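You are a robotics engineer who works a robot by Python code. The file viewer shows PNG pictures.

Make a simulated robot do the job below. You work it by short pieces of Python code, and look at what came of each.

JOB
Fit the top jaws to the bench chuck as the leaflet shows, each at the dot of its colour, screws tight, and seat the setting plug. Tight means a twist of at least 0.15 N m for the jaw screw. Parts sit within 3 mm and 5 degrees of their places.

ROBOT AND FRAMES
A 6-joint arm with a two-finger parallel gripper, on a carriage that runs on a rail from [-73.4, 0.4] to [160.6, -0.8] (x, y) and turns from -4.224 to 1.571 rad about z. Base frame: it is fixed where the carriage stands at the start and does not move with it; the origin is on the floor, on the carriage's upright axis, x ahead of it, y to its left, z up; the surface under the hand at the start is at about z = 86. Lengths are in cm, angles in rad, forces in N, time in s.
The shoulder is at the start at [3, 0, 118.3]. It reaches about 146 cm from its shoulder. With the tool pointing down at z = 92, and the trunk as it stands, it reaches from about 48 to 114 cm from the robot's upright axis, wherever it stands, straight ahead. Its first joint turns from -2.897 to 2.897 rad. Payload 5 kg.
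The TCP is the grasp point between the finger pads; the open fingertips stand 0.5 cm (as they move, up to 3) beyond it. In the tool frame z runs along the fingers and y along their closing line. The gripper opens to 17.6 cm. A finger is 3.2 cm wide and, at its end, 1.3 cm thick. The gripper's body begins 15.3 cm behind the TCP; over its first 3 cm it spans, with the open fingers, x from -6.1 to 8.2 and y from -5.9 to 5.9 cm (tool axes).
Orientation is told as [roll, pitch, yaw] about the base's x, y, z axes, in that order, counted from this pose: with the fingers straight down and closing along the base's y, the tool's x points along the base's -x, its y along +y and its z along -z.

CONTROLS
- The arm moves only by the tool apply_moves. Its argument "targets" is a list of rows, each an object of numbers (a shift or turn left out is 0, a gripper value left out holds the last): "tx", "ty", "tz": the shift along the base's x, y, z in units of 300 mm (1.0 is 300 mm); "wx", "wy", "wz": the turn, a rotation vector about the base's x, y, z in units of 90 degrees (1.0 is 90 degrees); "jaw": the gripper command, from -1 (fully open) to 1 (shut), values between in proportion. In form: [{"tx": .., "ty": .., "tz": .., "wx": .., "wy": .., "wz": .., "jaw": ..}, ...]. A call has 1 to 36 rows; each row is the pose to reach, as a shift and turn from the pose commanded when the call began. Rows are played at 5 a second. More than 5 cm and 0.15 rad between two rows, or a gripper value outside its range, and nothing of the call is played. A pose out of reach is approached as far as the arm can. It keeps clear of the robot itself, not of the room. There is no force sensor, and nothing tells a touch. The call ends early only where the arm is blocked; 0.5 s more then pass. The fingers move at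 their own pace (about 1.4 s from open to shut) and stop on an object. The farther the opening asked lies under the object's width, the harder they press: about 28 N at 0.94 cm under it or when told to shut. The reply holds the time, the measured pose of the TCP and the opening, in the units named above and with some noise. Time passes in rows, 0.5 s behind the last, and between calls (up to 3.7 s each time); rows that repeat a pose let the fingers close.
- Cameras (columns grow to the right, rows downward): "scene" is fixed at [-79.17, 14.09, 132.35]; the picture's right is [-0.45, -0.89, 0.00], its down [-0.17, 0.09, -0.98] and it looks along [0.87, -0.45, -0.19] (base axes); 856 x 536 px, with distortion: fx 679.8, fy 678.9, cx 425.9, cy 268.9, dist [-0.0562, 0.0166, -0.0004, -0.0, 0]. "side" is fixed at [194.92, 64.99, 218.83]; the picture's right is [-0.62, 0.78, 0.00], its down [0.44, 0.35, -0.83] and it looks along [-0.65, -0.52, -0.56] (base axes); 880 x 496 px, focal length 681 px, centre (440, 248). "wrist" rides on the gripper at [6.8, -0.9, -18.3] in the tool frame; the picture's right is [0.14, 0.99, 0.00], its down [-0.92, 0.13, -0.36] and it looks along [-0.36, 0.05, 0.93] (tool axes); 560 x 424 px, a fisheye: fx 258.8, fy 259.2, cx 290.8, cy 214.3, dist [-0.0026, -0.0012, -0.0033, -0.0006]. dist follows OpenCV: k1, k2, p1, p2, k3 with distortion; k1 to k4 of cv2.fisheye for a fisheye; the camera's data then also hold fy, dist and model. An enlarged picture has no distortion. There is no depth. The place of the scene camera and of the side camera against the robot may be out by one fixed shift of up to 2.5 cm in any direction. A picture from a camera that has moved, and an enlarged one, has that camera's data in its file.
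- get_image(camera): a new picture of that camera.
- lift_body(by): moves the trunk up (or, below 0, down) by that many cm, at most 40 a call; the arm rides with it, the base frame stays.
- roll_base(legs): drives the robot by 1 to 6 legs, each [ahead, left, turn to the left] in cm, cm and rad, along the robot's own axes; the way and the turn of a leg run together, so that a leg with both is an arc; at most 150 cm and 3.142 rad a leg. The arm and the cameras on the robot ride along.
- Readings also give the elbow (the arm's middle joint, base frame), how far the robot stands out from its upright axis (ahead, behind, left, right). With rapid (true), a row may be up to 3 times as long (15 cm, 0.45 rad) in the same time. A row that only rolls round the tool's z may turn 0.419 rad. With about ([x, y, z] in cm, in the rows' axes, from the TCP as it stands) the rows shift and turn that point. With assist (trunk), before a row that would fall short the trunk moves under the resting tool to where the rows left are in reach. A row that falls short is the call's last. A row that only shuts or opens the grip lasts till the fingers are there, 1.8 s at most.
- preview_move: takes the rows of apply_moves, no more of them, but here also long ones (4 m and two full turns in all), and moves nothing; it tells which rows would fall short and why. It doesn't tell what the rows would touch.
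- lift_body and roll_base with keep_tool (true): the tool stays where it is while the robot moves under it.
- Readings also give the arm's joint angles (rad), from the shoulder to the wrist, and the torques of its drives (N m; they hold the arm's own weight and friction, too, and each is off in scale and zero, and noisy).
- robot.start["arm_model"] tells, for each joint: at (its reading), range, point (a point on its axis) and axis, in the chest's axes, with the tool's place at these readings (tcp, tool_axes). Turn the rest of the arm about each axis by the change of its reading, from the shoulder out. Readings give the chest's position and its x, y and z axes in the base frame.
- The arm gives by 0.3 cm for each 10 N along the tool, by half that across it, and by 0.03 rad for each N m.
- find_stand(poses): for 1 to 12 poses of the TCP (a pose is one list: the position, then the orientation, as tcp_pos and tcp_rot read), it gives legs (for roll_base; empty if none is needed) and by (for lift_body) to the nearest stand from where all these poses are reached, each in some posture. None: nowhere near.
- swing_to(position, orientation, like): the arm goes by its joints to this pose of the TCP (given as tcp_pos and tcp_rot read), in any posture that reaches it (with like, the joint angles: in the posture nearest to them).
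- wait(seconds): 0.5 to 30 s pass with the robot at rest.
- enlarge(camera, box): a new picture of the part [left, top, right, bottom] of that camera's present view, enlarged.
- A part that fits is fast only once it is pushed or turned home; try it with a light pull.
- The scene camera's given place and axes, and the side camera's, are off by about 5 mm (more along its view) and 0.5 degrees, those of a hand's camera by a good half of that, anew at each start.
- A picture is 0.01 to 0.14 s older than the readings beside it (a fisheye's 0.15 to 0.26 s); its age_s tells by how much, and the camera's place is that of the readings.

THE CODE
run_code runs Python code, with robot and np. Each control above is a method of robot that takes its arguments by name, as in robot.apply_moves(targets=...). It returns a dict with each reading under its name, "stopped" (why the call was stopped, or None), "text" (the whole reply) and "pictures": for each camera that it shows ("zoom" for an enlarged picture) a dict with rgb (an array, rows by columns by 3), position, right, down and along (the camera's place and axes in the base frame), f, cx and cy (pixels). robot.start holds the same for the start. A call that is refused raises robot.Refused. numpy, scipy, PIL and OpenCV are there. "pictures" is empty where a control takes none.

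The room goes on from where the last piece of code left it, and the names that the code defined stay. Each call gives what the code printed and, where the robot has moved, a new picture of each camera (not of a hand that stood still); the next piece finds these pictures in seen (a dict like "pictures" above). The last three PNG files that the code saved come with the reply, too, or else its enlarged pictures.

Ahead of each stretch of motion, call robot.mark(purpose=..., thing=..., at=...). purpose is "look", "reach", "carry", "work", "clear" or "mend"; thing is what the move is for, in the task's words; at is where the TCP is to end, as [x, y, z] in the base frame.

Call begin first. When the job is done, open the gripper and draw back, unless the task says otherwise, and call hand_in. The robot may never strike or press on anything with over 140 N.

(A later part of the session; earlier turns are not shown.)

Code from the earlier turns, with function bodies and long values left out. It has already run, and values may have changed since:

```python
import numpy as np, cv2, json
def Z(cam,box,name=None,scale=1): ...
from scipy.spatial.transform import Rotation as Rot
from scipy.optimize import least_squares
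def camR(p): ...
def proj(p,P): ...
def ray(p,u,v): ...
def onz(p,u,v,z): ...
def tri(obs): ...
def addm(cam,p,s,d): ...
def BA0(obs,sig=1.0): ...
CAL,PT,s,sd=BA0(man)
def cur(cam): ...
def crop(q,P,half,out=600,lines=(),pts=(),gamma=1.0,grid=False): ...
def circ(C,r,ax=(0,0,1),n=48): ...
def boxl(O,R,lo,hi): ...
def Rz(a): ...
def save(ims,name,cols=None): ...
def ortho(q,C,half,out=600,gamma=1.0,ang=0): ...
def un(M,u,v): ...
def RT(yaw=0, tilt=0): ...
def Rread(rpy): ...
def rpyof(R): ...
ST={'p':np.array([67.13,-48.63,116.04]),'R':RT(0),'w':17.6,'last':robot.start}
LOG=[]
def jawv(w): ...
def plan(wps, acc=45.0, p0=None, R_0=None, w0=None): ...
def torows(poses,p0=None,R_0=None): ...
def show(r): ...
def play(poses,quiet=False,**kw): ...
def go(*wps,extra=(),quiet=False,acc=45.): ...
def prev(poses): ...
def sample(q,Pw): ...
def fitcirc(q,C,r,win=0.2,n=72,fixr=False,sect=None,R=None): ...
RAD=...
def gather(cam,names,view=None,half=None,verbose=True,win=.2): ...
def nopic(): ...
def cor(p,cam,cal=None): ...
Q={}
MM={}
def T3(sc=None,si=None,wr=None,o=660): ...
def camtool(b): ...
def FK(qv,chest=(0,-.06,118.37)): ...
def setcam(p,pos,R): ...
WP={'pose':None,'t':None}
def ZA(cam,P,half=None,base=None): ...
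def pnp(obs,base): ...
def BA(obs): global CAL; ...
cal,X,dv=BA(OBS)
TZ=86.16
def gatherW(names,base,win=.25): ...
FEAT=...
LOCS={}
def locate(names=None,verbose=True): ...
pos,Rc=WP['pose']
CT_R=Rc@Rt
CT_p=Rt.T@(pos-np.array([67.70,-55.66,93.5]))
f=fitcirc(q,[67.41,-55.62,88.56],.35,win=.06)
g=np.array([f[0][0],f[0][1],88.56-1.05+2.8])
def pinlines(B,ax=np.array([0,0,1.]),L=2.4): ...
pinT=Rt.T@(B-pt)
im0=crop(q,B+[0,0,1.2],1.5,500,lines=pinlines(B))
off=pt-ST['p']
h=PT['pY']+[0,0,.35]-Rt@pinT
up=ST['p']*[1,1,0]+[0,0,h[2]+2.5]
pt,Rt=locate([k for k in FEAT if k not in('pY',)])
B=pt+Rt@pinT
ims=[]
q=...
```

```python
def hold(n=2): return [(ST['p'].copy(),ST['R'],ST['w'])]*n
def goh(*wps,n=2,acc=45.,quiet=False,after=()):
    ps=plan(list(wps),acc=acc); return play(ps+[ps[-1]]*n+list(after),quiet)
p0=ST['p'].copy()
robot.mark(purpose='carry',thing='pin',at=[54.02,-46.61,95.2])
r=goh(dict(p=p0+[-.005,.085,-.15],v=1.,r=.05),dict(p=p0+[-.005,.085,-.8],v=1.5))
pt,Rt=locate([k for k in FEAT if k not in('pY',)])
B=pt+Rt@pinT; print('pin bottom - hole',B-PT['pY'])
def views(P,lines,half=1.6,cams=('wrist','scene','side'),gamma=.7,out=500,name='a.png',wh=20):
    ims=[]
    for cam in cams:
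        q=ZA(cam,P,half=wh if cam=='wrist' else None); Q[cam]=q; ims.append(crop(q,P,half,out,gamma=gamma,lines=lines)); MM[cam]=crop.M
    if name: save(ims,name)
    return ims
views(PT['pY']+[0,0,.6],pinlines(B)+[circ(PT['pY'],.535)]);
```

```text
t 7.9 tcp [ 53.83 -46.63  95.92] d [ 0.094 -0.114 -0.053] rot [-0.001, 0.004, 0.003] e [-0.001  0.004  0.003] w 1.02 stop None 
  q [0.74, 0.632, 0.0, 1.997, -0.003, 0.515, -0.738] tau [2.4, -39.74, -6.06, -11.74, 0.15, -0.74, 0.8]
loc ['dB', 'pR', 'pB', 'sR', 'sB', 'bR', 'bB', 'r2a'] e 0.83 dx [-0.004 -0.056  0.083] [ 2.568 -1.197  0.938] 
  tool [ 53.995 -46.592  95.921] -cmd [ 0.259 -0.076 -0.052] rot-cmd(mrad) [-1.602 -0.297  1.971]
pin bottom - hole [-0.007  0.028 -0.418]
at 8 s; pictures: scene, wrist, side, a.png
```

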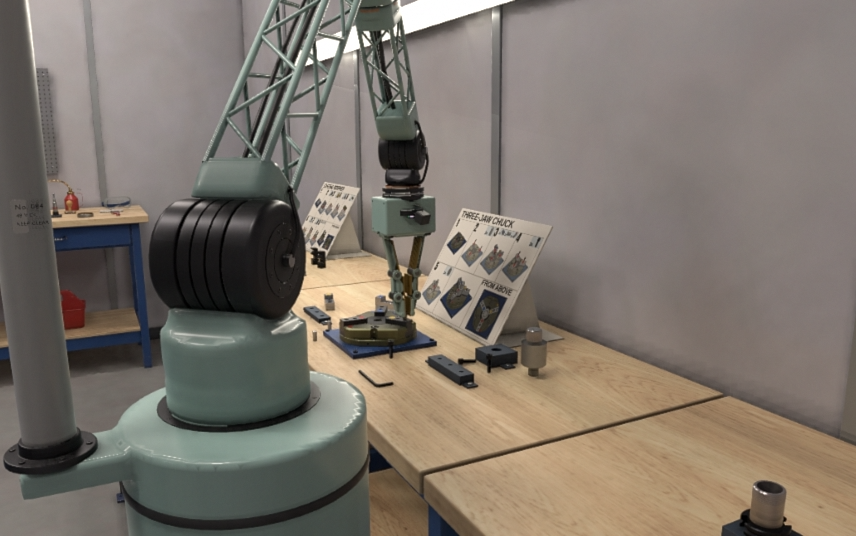

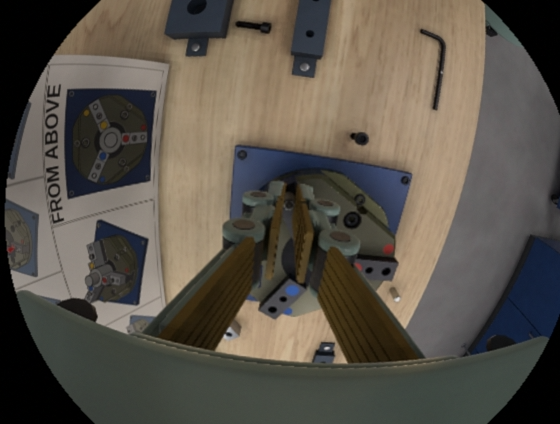

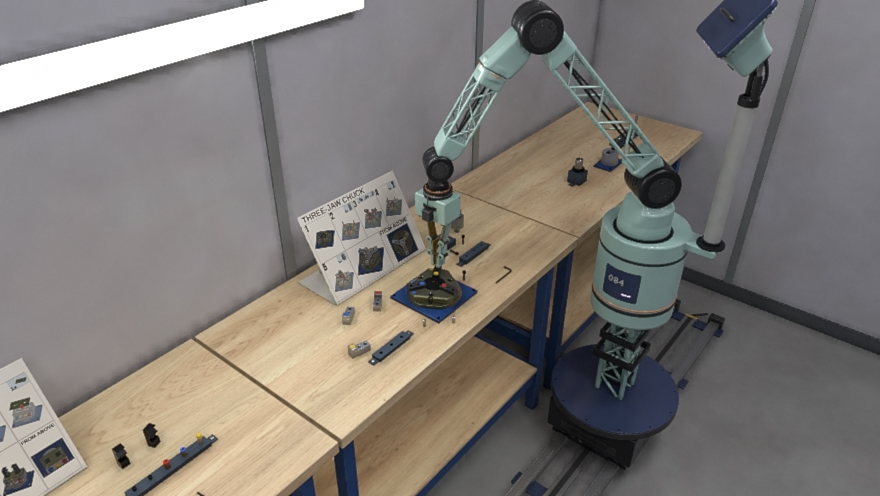

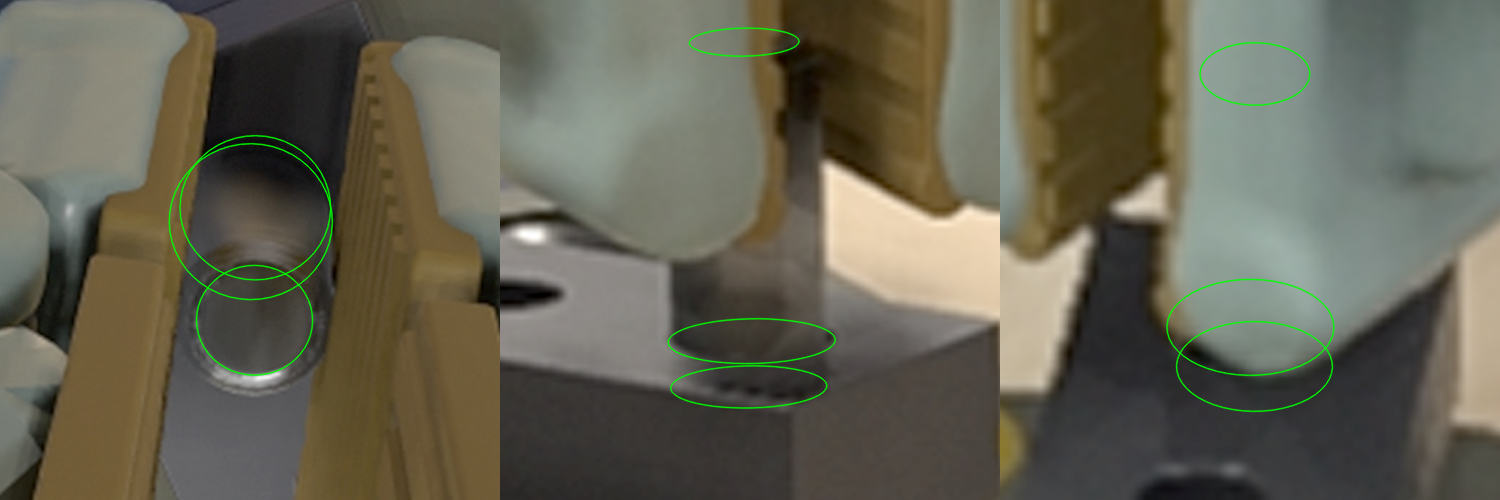

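```python
p0=ST['p'].copy()
r=goh(dict(p=p0+[0,-.02,-.85],v=2.))
pt,Rt=locate([k for k in FEAT if k not in('pY',)])
B=pt+Rt@pinT; print('pin bottom - hole',B-PT['pY'])
views(PT['pY']+[0,0,.6],pinlines(B)+[circ(PT['pY'],.535)]);
```

```text
t 9.0 tcp [ 53.85 -46.5   95.4 ] d [0.114 0.036 0.277] rot [0.001, 0.004, 0.003] e [0.001 0.004 0.003] w 1.02 stop None 
  q [0.742, 0.641, 0.0, 1.998, -0.002, 0.504, -0.74] tau [1.65, -37.45, -3.9, -10.85, 0.39, -1.08, 0.98]
loc ['dB', 'pR', 'pB', 'sR', 'sB', 'bR', 'r2a'] e 0.20 dx [0.096 0.095 0.022] [2.796 1.309 3.229] 
  tool [ 53.986 -46.604  95.341] -cmd [ 0.249 -0.068  0.218] rot-cmd(mrad) [-2.684 -1.952  1.38 ]
pin bottom - hole [-0.01   0.011 -0.998]
at 9 s; pictures: scene, wrist, side, a.png
```

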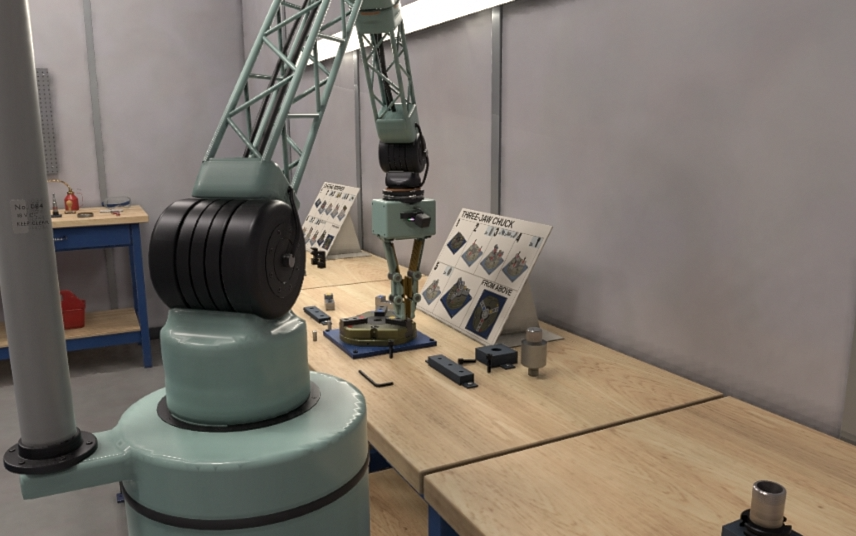

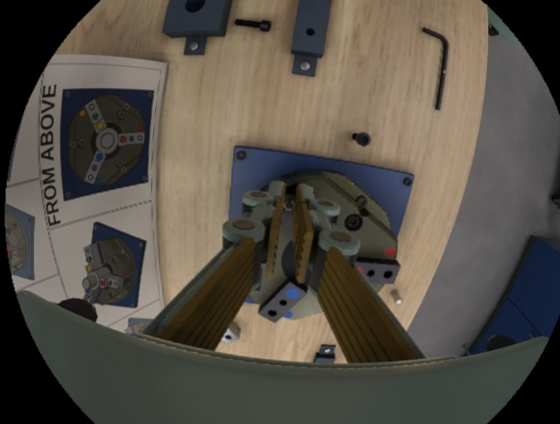

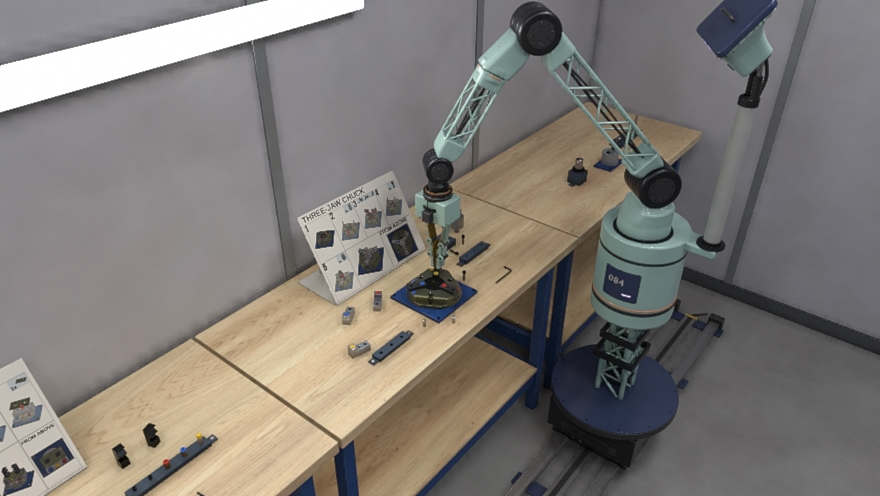

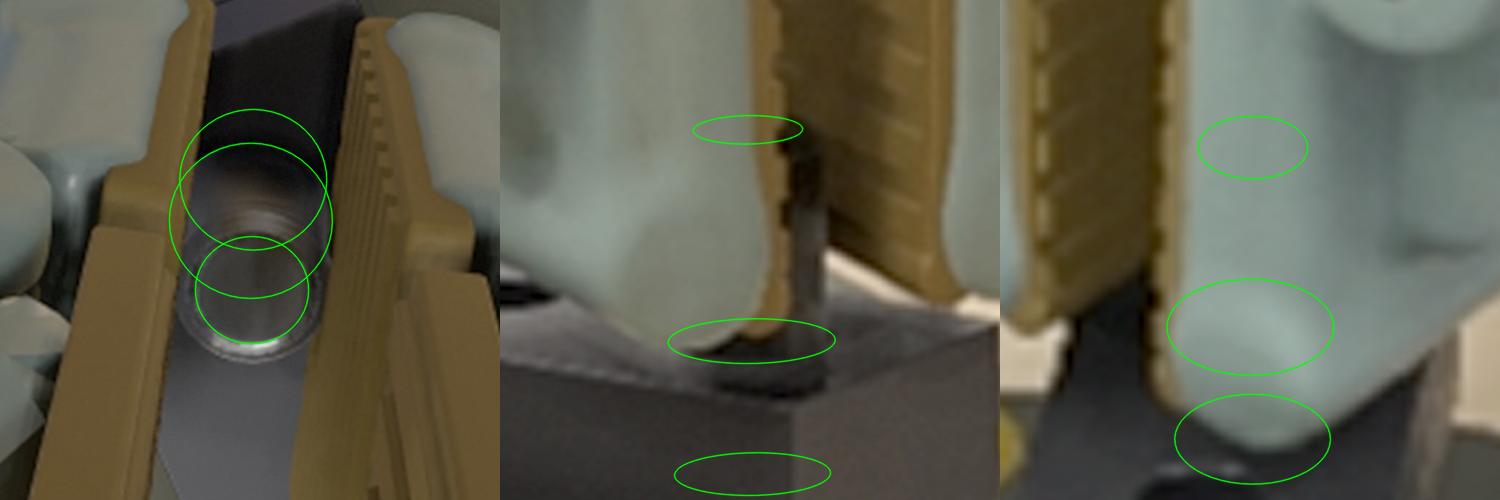

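```python
OFF=np.array([.255,-.04,-.06])
def fine(P,r,name=None):
    q=ZA('wrist',P,half=20); return fitcirc(q,P,r,win=.07)
def pick_pin(P,via):
    g=np.array([P[0],P[1],TZ+4.1])
    robot.mark(purpose='reach',thing='pin',at=[float(t) for t in g])
    ps=plan(via+[dict(p=g-OFF+[0,0,4.5],r=2.5),dict(p=g-OFF,v=8)])
    r=play(ps+[(ps[-1][0],ps[-1][1],0.)]+[(ps[-1][0],ps[-1][1],0.)])
    pt,Rt=locate([k for k in FEAT if k not in gone])
    f=fine(np.array([P[0],pt[1],TZ+2.4]),.35); print(f)
    return Rt.T@(np.array([f[0][0],f[0][1],TZ])-pt)
def carry_pin(hole,pinT):
    h=PT[hole]+[0,0,.3]-ST['R']@pinT
    robot.mark(purpose='carry',thing='pin',at=[float(t) for t in h-[0,0,1.3]])
    up=ST['p']*[1,1,0]+[0,0,h[2]+2.8]
    r=goh(dict(p=up,r=2.5,v=16),dict(p=h-OFF+[0,0,2.8],r=2.2),dict(p=h-OFF,v=6))
    pt,Rt=locate([k for k in FEAT if k not in gone+[hole]])
    B=pt+Rt@pinT; print('pin bottom - hole',B-PT[hole]); print('top',fine(B+[0,0,2.4],.35)[0]-B)
    views(PT[hole]+[0,0,.6],pinlines(B)+[circ(PT[hole],.535)])
    return B-PT[hole]
gone=['pY']
robot.mark(purpose='clear',thing='pin',at=[54.0,-46.6,99.])
p0=ST['p'].copy(); play([(p0+[0,0,.2],ST['R'],1.2),(p0+[0,0,.25],ST['R'],3.)],quiet=True)
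pinT=pick_pin(PT['pin3'],[dict(p=p0+[0,0,4.5],r=2.,v=14),dict(p=np.r_[PT['pin3'][:2],99.5]-OFF,r=4)]); print(pinT)
if 0.85<ST['last']['grip_width']<1.15: e=carry_pin('pR',pinT)
```

```text
t 13.2 tcp [ 67.08 -29.85  90.25] d [ 0.036  0.061 -0.07 ] rot [-0.001, 0.0, 0.002] e [-0.001 -0.     0.002] w 1.0 stop None 
  q [0.436, 0.723, 0.0, 1.972, -0.002, 0.447, -0.436] tau [3.71, -41.12, -4.07, -11.58, -0.16, -0.62, 0.7]
loc ['dY', 'dR', 'dB', 'pR', 'pB', 'sY', 'sR', 'sB', 'bY', 'bR', 'bB', 'jR'] e 0.87 dx [-0.058  0.176 -0.032] [-1.206  2.78   1.145] 
  tool [ 67.22  -29.944  90.221] -cmd [ 0.176 -0.032 -0.099] rot-cmd(mrad) [-5.047 -2.907  0.312]
(array([ 67.285, -29.961,  88.56 ]), np.float64(0.3663513442134232), 0.003612423967907644)
[-0.053  0.003  4.061]
t 15.3 tcp [ 60.39 -35.19  96.87] d [0.046 0.02  0.176] rot [-0.003, 0.0, 0.002] e [-0.003 -0.     0.002] w 1.0 stop None 
  q [0.55, 0.607, 0.0, 2.033, -0.002, 0.501, -0.55] tau [3.52, -35.8, -4.33, -10.66, -0.14, -0.61, 0.76]
loc ['dY', 'dR', 'dB', 'pB', 'sY', 'sB', 'bR', 'bB', 'jR', 'r1a'] e 0.39 dx [ 0.067 -0.037 -0.084] [-3.814  0.258 -0.045] 
  tool [ 60.535 -35.255  96.676] -cmd [ 0.192 -0.045 -0.018] rot-cmd(mrad) [-4.24  -0.766  1.395]
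pin bottom - hole [-0.06  -0.022  0.342]
top [ 0.009 -0.002  2.4  ]
at 15 s; pictures: scene, wrist, side, a.png
```

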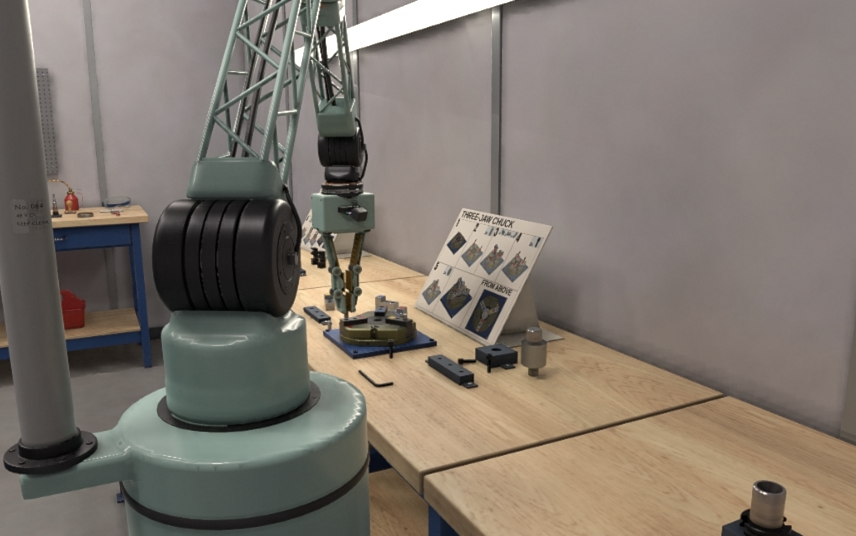

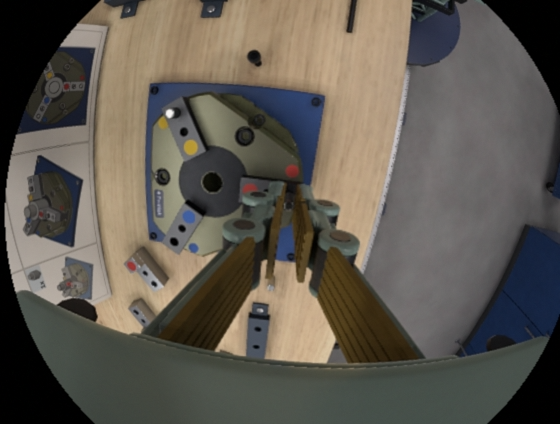

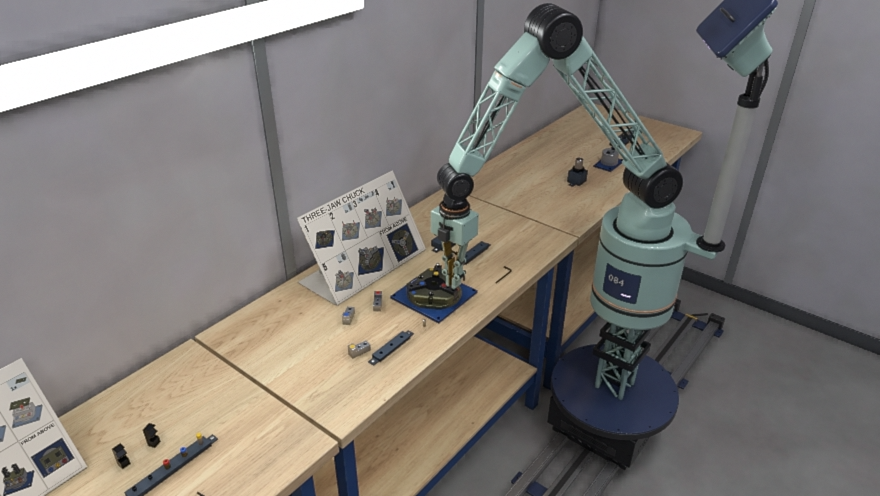

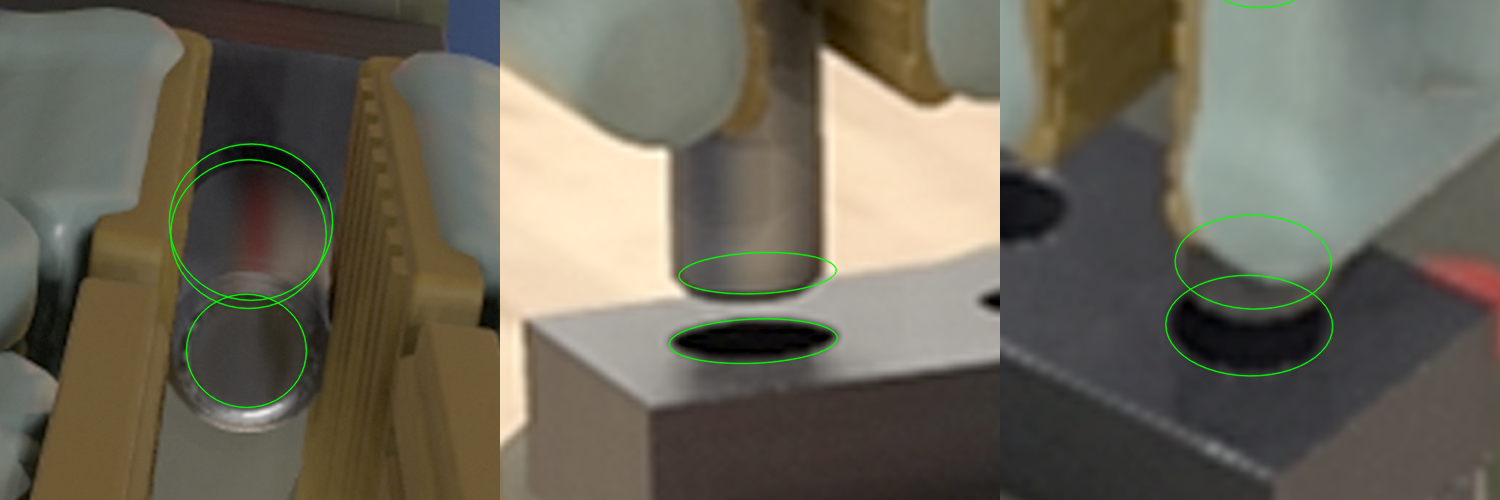

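```python
def insert_pin(hole,pinT,c,dz):
    p0=ST['p'].copy()
    r=goh(dict(p=p0+[c[0],c[1],-.12],v=1.,r=.05),dict(p=p0+[c[0],c[1],-dz-1.22],v=2.),n=1)
    pt,Rt=locate([k for k in FEAT if k not in gone+[hole]])
    B=pt+Rt@pinT; print('pin bottom - hole',B-PT[hole]); print('top',fine(B+[0,0,2.4],.35)[0]-B)
    views(PT[hole]+[0,0,.6],pinlines(B)+[circ(PT[hole],.535)])
    return B-PT[hole]
e=insert_pin('pR',pinT,(.04,-.01),.34)
```

```text
t 16.7 tcp [ 60.36 -35.12  95.33] d [-0.024  0.1    0.196] rot [0.0, -0.004, 0.0] e [ 0.    -0.004  0.   ] w 1.0 stop None 
  q [0.55, 0.627, 0.0, 2.039, 0.002, 0.475, -0.553] tau [0.26, -34.36, -6.95, -10.38, 0.12, -0.39, 0.97]
loc ['dY', 'dR', 'dB', 'pB', 'sY', 'sB', 'bY', 'bR', 'bB', 'jR', 'r1a'] e 0.80 dx [ 0.164  0.112 -0.019] [-5.006  4.057  0.153] 
  tool [ 60.589 -35.245  95.327] -cmd [ 0.205 -0.025  0.194] rot-cmd(mrad) [-6.001 -0.523  0.367]
pin bottom - hole [-0.008 -0.019 -1.006]
top [0.008 0.01  2.4  ]
at 17 s; pictures: scene, wrist, side, a.png
```

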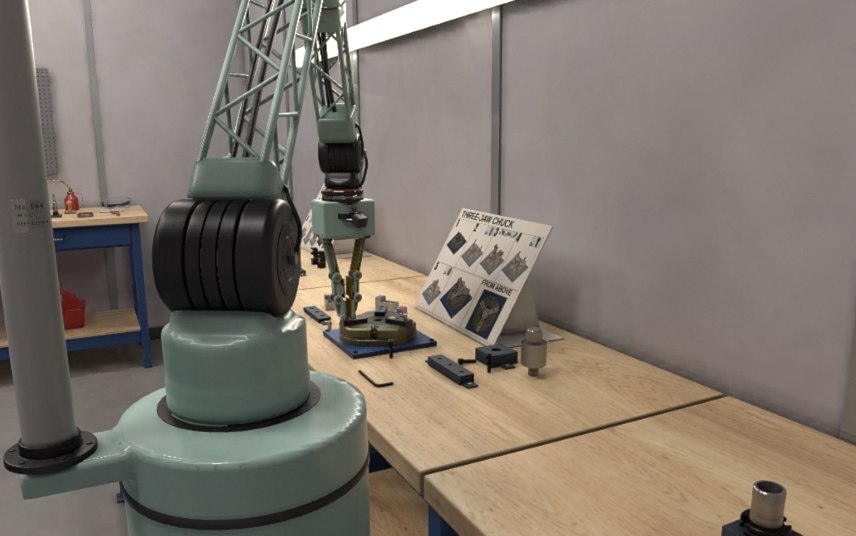

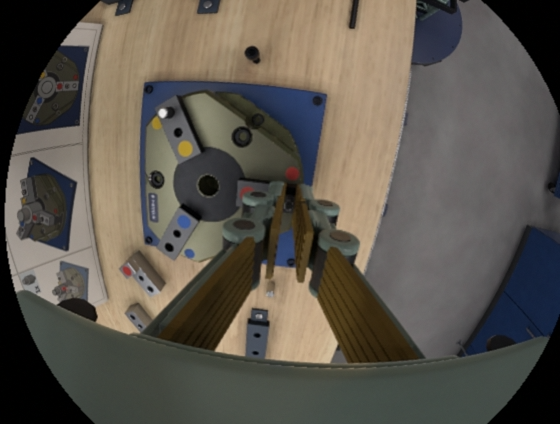

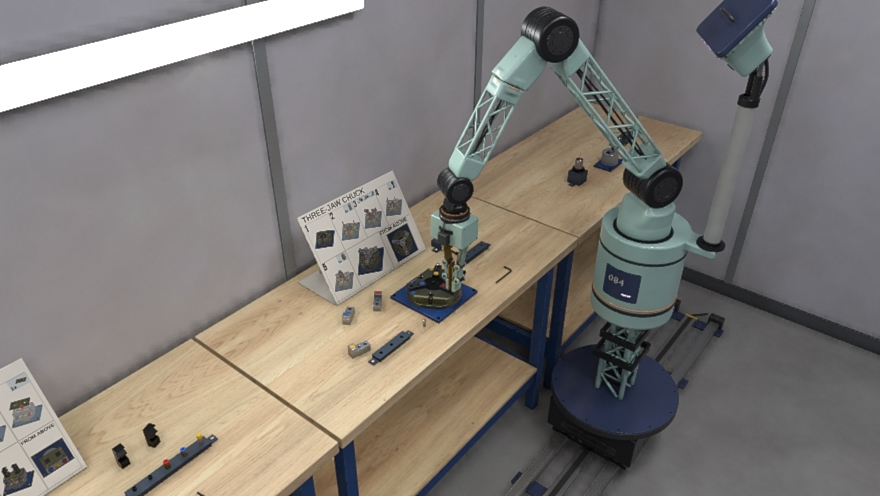

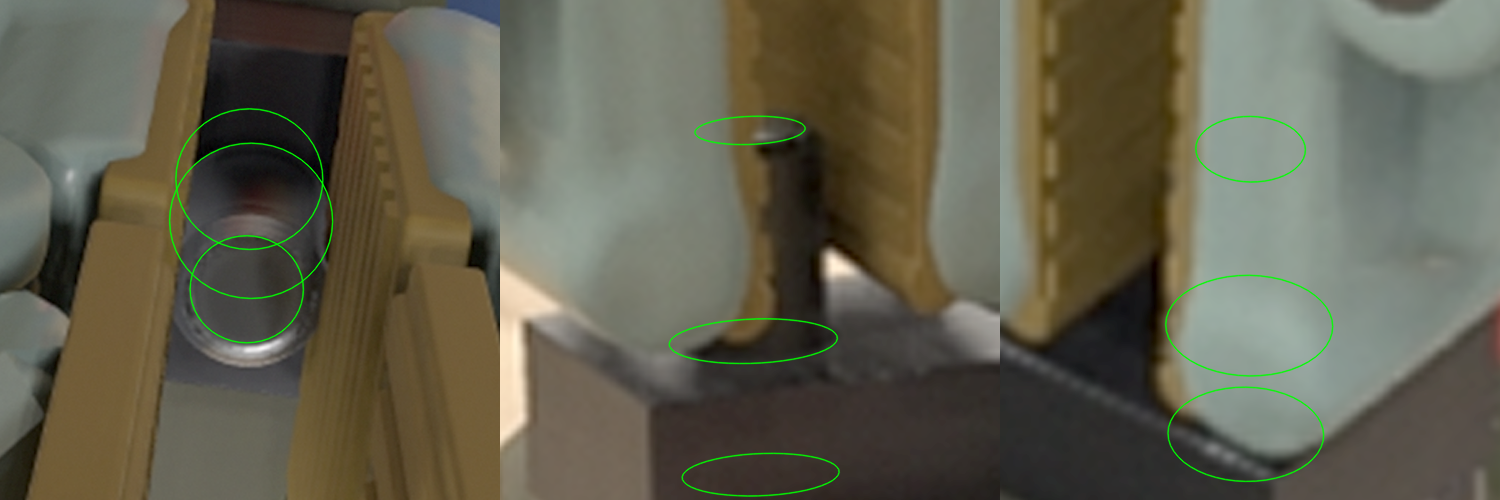

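```python
gone=['pY','pR']; OFF=np.array([.22,-.04,-.06])
robot.mark(purpose='clear',thing='pin',at=[60.6,-35.2,99.])
p0=ST['p'].copy(); play([(p0+[0,0,.2],ST['R'],1.2),(p0+[0,0,.25],ST['R'],3.)],quiet=True)
pinT=pick_pin(PT['pin2']+[.01,.02,0],[dict(p=p0+[0,0,4.5],r=2.,v=14),dict(p=np.r_[PT['pin2'][:2],99.5]-OFF,r=4)]); print(pinT)
if 0.85<ST['last']['grip_width']<1.15: e=carry_pin('pB',pinT)
```

```text
t 20.5 tcp [ 73.95 -35.73  90.32] d [0.066 0.039 0.   ] rot [-0.002, -0.001, 0.0] e [-0.002 -0.001 -0.   ] w 0.98 stop None 
  q [0.466, 0.799, 0.0, 1.758, -0.002, 0.583, -0.466] tau [4.61, -43.85, -5.35, -12.63, 0.01, -0.46, 0.61]
loc ['dR', 'dB', 'pB', 'sR', 'sB', 'bB', 'jR', 'jB', 'r1a', 'r1b'] e 0.54 dx [0.008 0.111 0.003] [0.779 3.33  1.448] 
  tool [ 74.058 -35.794  90.291] -cmd [ 0.173 -0.024 -0.029] rot-cmd(mrad) [-5.623 -3.506 -0.383]
(array([ 74.084, -35.799,  88.56 ]), np.float64(0.3688975985031093), 0.006858333410835166)
[-0.012  0.018  4.131]
t 23.0 tcp [ 66.94 -46.71  96.7 ] d [ 0.005 -0.051 -0.063] rot [-0.002, -0.001, 0.0] e [-0.002 -0.001 -0.   ] w 0.98 stop None 
  q [0.63, 0.724, 0.0, 1.745, -0.002, 0.672, -0.628] tau [3.11, -44.08, -3.97, -15.4, 0.24, -0.59, 0.88]
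loc ['dY', 'dR', 'dB', 'sY', 'sR', 'sB', 'bY', 'bR', 'jR'] e 0.41 dx [ 0.058  0.11  -0.038] [-0.305  1.503  2.284] 
  tool [ 67.168 -46.722  96.637] -cmd [ 0.232 -0.063 -0.126] rot-cmd(mrad) [-3.915 -2.992 -0.051]
pin bottom - hole [ 0.025 -0.039  0.234]
top [0.005 0.004 2.4  ]
at 23 s; pictures: scene, wrist, side, a.png
```

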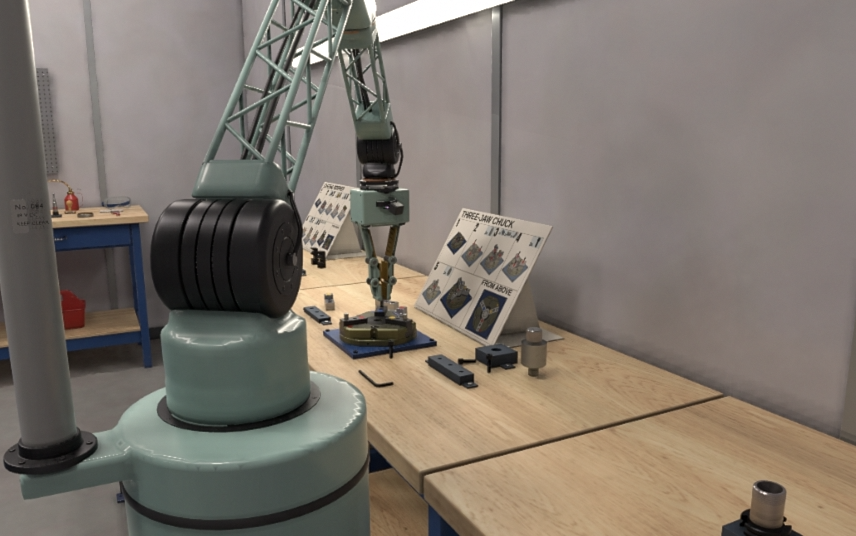

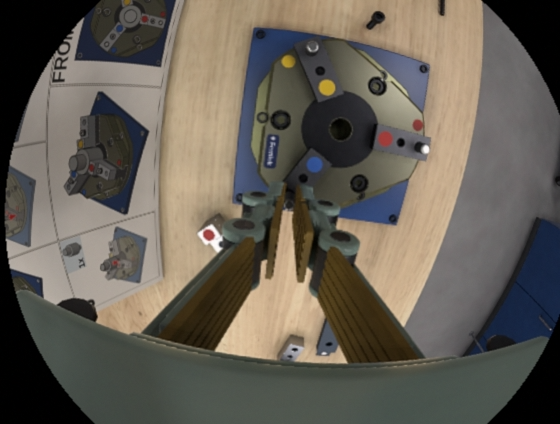

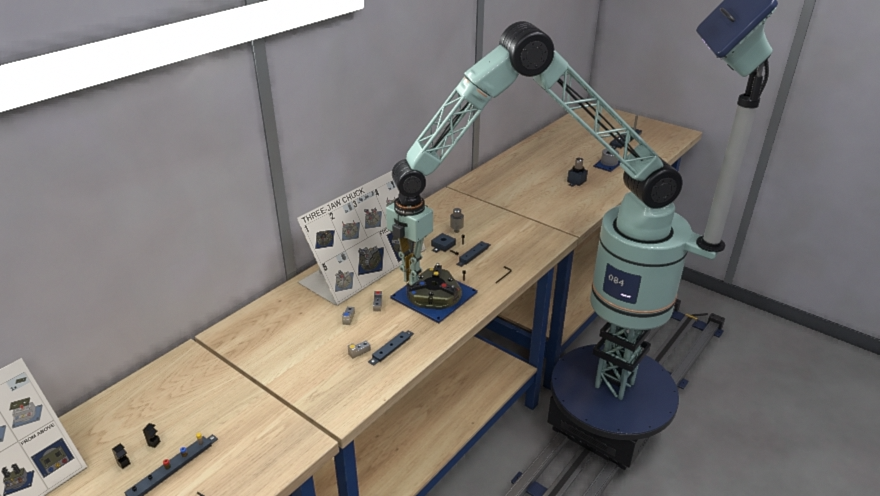

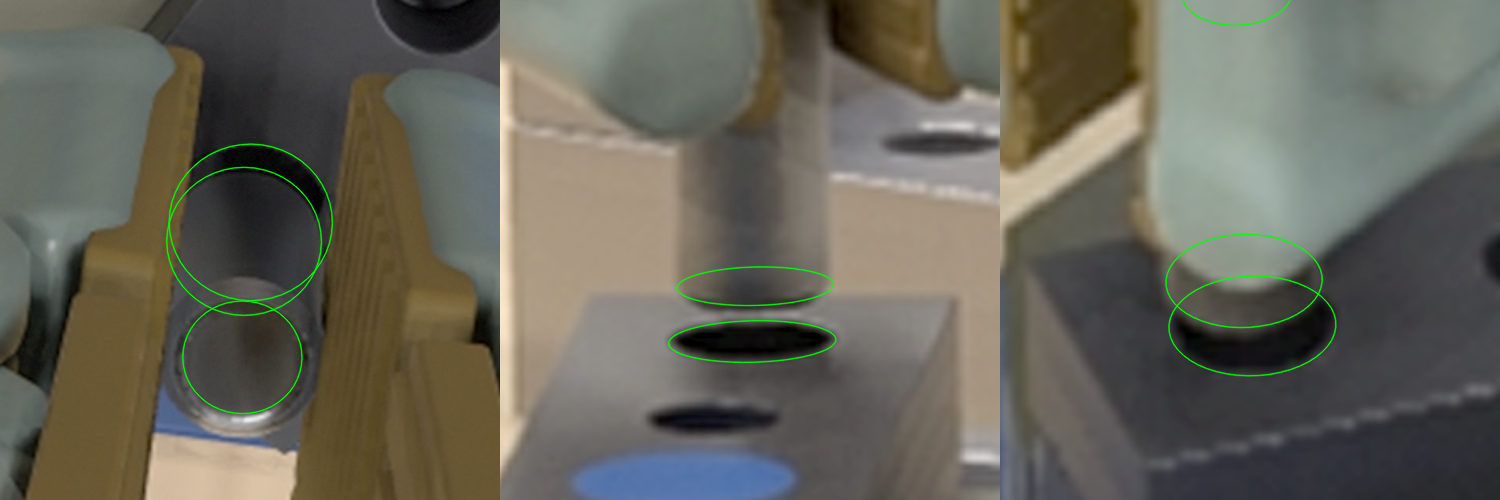

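```python
e=insert_pin('pB',pinT,(-.025,.035),.234)
```

```text
t 24.4 tcp [ 66.96 -46.64  95.32] d [ 0.05  -0.016  0.011] rot [-0.004, -0.001, 0.0] e [-0.004 -0.001 -0.   ] w 0.98 stop None 
  q [0.63, 0.738, 0.0, 1.751, -0.002, 0.651, -0.628] tau [1.85, -43.03, -5.3, -16.34, 0.14, -0.67, 0.8]
loc ['dY', 'dR', 'dB', 'sY', 'sR', 'sB', 'bY', 'bR', 'jR'] e 0.32 dx [ 0.033  0.122 -0.083] [ 0.653  1.748 -0.078] 
  tool [ 67.145 -46.675  95.412] -cmd [ 0.234 -0.051  0.103] rot-cmd(mrad) [-3.925 -3.033 -0.773]
pin bottom - hole [ 0.002  0.008 -0.991]
top [ 0.006 -0.001  2.4  ]
at 24 s; pictures: scene, wrist, side, a.png
```

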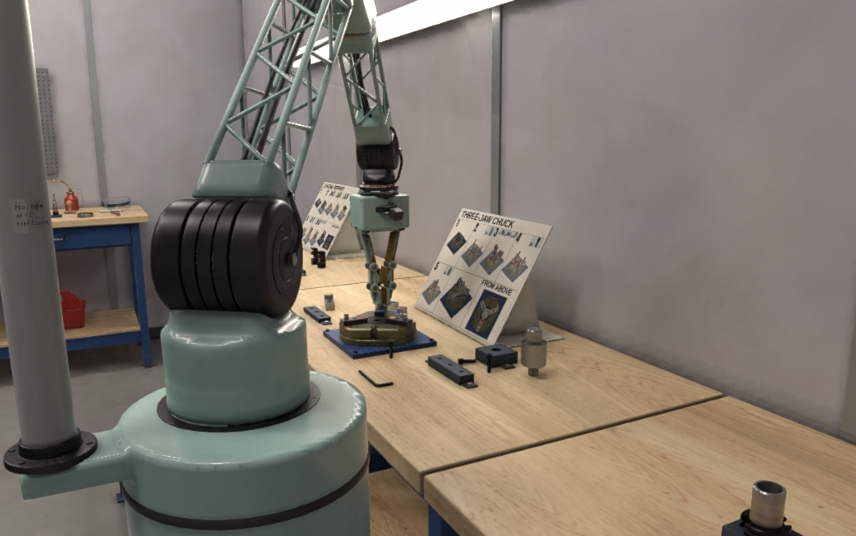

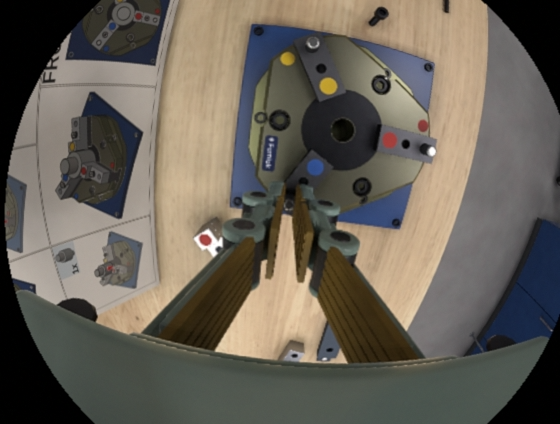

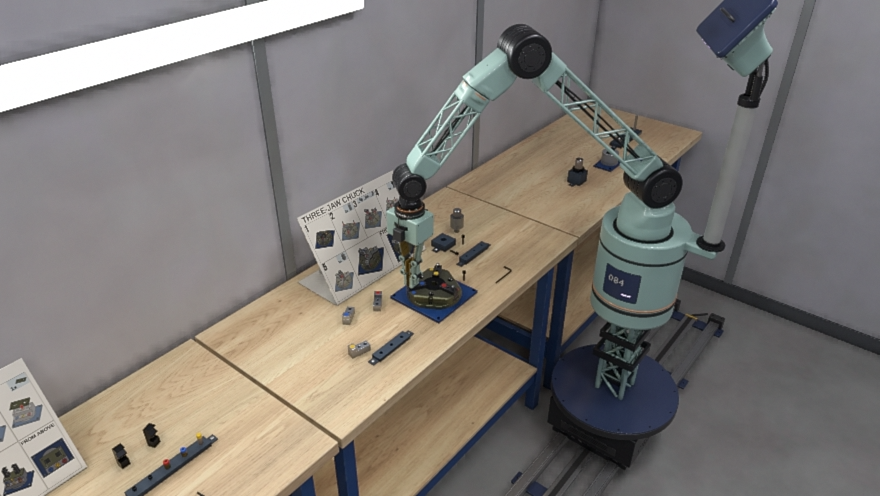

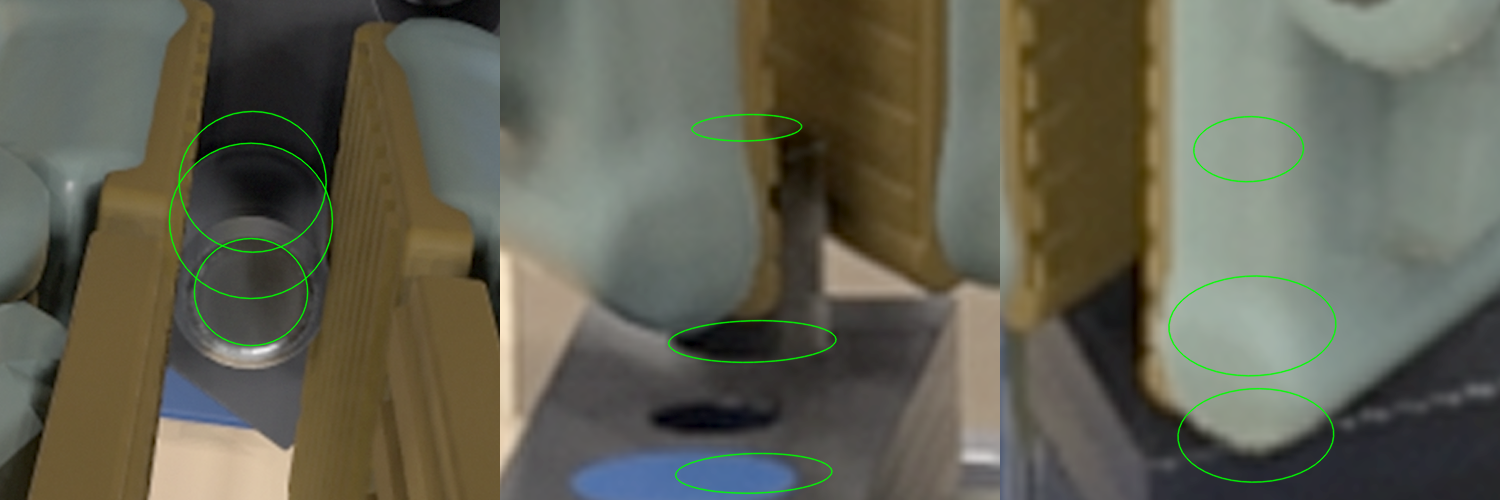

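```python
gone=['pY','pR','pB']
def ang(v): return float(np.arctan2(v[1],v[0]))
UJ={c:ang(PT['hp'+c]-PT['j'+c]) for c in'RBY'}; UT={c:ang(PT['p'+c]-PT['d'+c]) for c in'RBY'}
print({c:(np.degrees(UJ[c]),np.degrees(UT[c]),np.linalg.norm((PT['hp'+c]-PT['j'+c])[:2])) for c in'RBY'})
def jawlines(O,R):
    return boxl(O,R,(-5.0,-1.2,0),(1.1,1.2,2.2))+boxl(O,R,(-5.0,-1.2,2.2),(-3.2,1.2,3.4))+[circ(O+R@[0,0,2.2],.542,R[:,2]),circ(O+R@[-2,0,2.2],.456,R[:,2]),circ(O+R@[-4.12,0,3.42],.743,R[:,2])]
def jaw_grasp(c): return np.r_[PT['hp'+c][:2],TZ+.65+2.78]+Rz(UJ[c])@[-2.2,0,0]
g=jaw_grasp('B'); p0=ST['p'].copy(); yaw=UJ['B']
robot.mark(purpose='clear',thing='pin',at=[67.1,-46.7,99.])
play([(p0+[0,0,.2],ST['R'],1.2),(p0+[0,0,.25],ST['R'],3.)],quiet=True)
robot.mark(purpose='reach',thing='blue jaw',at=[float(t) for t in g])
ps=plan([dict(p=p0+[0,0,4.5],r=2.,v=14),dict(p=g-OFF+[0,0,7],R=RT(yaw),w=4.4,r=3,om=.73),dict(p=g-OFF,v=8)])
print(len(ps))
r=play(ps+[(ps[-1][0],ps[-1][1],0.)]*2)
pt,Rt=locate([k for k in FEAT if k not in gone+['jB']])
O=np.r_[PT['hpB'][:2],TZ]
views(O+Rz(yaw)@[-2,0,2],jawlines(O,Rz(yaw)),half=4.5,wh=50,out=600);
```

```text
{'R': (np.float64(38.17615015663792), np.float64(89.6475223794249), np.float64(4.134175845667717)), 'B': (np.float64(-149.2576581928046), np.float64(-30.35084091507732), np.float64(4.126110901412763)), 'Y': (np.float64(165.45166327553935), np.float64(-150.27883792084342), np.float64(4.117050941807424))}
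24
t 31.2 tcp [ 85.81 -55.95  89.53] d [ 0.03   0.068 -0.12 ] rot [-0.006, 0.001, -2.603] e [0.006 0.002 0.002] w 2.39 stop None 
  q [0.595, 1.061, 0.0, 1.119, 0.005, 0.965, 2.004] tau [2.21, -56.05, -4.32, -17.89, 0.19, -0.7, 0.54]
loc ['r1a', 'r1b', 'r1c'] e 0.35 dx [ 0.135 -0.224  0.122] [ 0.478 -0.331 -0.041] 
  tool [ 85.925 -55.97   89.624] -cmd [ 0.145  0.048 -0.026] rot-cmd(mrad) [4.68  4.318 0.126]
at 31 s; pictures: scene, wrist, side, a.png
```

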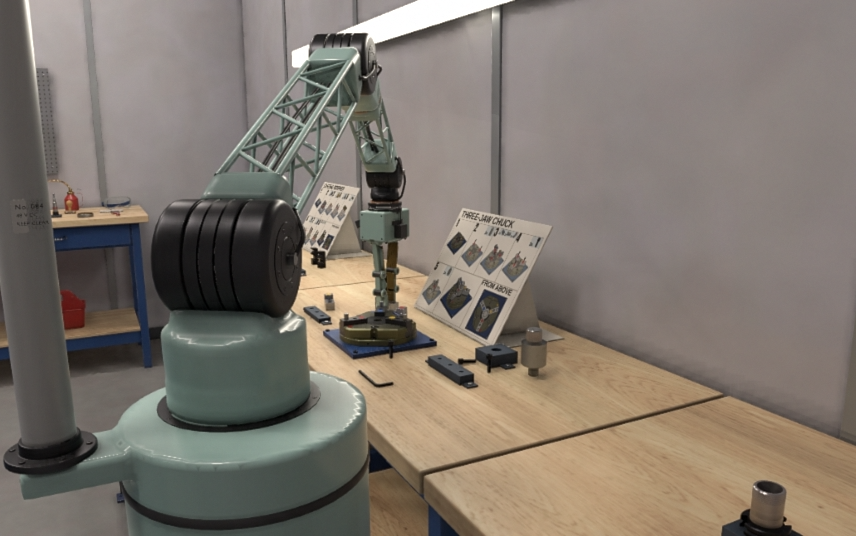

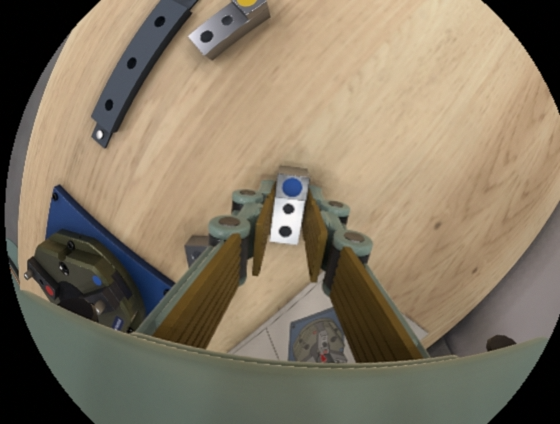

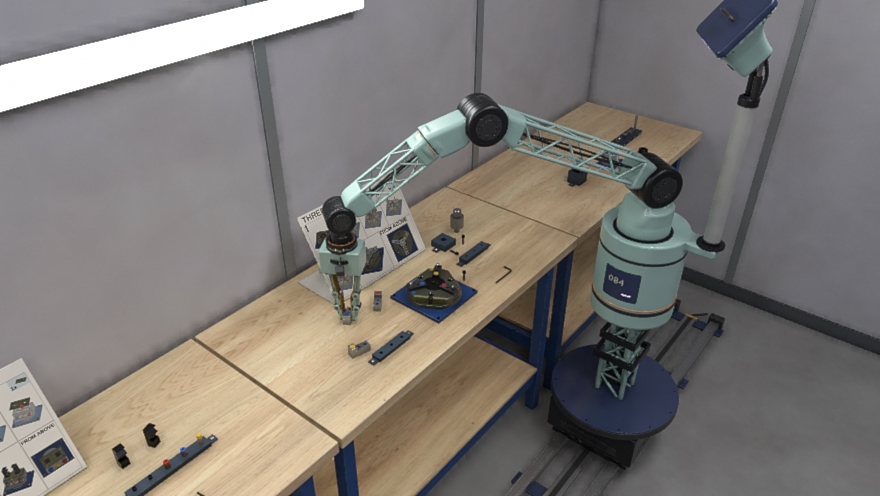

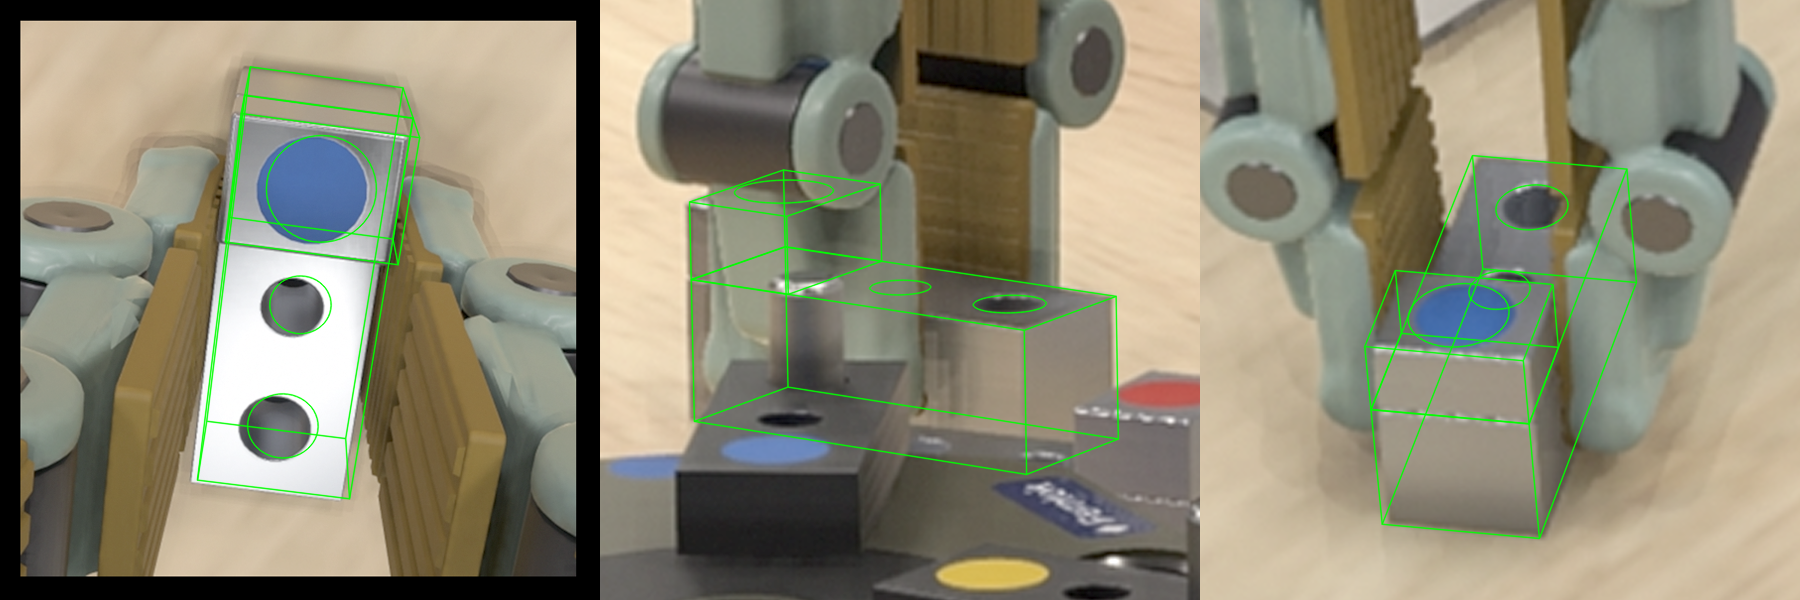

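```python
JM={'j':(np.array([-4.125,0,3.42]),.743),'hs':(np.array([-2.0,0,2.2]),.456),'hp':(np.array([0,0,2.2]),.542)}
def fit_jaw(O,R,keys=('j','hs','hp'),sz=.03,st=.003,verbose=True):
    ob=[]
    q=ZA('wrist',O+R@[-2,0,2.5],half=48)
    for k in keys:
        f=fitcirc(q,O+R@JM[k][0],JM[k][1],win=.2,R=R)
        if f is None or f[2]>.008 or abs(f[1]-JM[k][1])>.03: print('skip',k,f); continue
        ob.append((k,proj(q,f[0])[0],f[1]))
    def res(x):
        Rn=Rot.from_rotvec(x[3:]).as_matrix()@R
        return np.r_[np.concatenate([(proj(q,O+x[:3]+Rn@JM[k][0])[0]-uv)/q['f']/0.0003 for k,uv,_ in ob]),x[2]/sz,x[3:5]/st]
    s=least_squares(res,np.zeros(6))
    if verbose: print('jaw fit d',s.x[:3],s.x[3:]*1000,'res',np.round(s.fun[:-3],1),'r',[round(o[2],3) for o in ob])
    return O+s.x[:3],Rot.from_rotvec(s.x[3:]).as_matrix()@R
def jaw_hand(c,pt,Rt):
    O,R=fit_jaw(np.r_[PT['hp'+c][:2],TZ],Rz(UJ[c]))
    return Rt.T@(O-pt),Rt.T@R
jT,jRT=jaw_hand('B',pt,Rt); print(jT,jRT)
def carry_jaw(c,jT,jRT,off=None):
    off=OFF if off is None else off
    yw=ang((ST['R']@jRT)[:,0]); Rn=Rz(UT[c]-yw)@ST['R']
    h=PT['p'+c]+[0,0,1.4+.35]-Rn@jT
    robot.mark(purpose='carry',thing={'B':'blue','R':'red','Y':'yellow'}[c]+' jaw',at=[float(t) for t in h-[0,0,1.75]])
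    Rs=ST['R']; p0=ST['p'].copy(); top=h[2]+3.6
    r=goh(dict(p=np.r_[p0[:2],top],R=Rz(.12*((UT[c]-yw+np.pi)%(2*np.pi)-np.pi))@Rs,r=4,v=16),dict(p=np.r_[(h-off)[:2],top],R=Rn,r=2.8,om=.73),dict(p=h-off,v=6))
    pt,Rt=locate([k for k in FEAT if k not in gone+['j'+c,'d'+c,'s'+c]])
    O,R=fit_jaw(pt+Rt@jT,Rt@jRT)
    print('jaw hole - base hole',O-PT['p'+c],'yaw err deg',np.degrees((ang(R[:,0])-UT[c]+np.pi)%(2*np.pi)-np.pi),'tilt',R[:,2])
    views(PT['p'+c]+Rz(UT[c])@[-1.5,0,2.2],jawlines(O,R)+[circ(PT['p'+c]+[0,0,1.28],.5)],half=4.2,wh=50,out=660)
    return O,R
O,R=carry_jaw('B',jT,jRT)
```

```text
jaw fit d [-0.105  0.075  0.012] [-1.228  1.371  1.909] res [ 0.1  0.7 -0.3 -0.5  0.2 -0.2] r [np.float64(0.745), np.float64(0.47), np.float64(0.552)]
[-2.228  0.018  3.455] [[-1.     0.002  0.   ]
 [ 0.002  1.    -0.007]
 [-0.    -0.007 -1.   ]]
t 35.5 tcp [ 65.12 -45.43  97.48] d [ 0.102  0.097 -0.057] rot [0.002, 0.002, -0.532] e [ 0.003  0.001 -0.001] w 2.39 stop None 
  q [0.632, 0.693, 0.0, 1.798, 0.002, 0.653, -0.101] tau [3.64, -43.47, -3.0, -14.07, 0.13, -0.56, 0.61]
loc ['dY', 'dR', 'sY', 'sR', 'bY', 'bR', 'jR', 'r1a', 'r1b', 'r1c', 'blk'] e 0.91 dx [ 0.17  -0.053 -0.038] [-4.106  0.427  2.031] 
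  tool [ 65.306 -45.614  97.422] -cmd [ 0.288 -0.088 -0.115] rot-cmd(mrad) [-0.668  3.111 -0.747]
jaw fit d [ 0.003 -0.003  0.01 ] [-0.443 -1.396 -0.652] res [ 0.1  0.5 -0.3 -0.4  0.2 -0.2] r [np.float64(0.745), np.float64(0.456), np.float64(0.544)]
jaw hole - base hole [ 0.06  -0.055  1.699] yaw err deg -0.08019750838613024 tilt [-0.002 -0.004  1.   ]
at 36 s; pictures: scene, wrist, side, a.png
```

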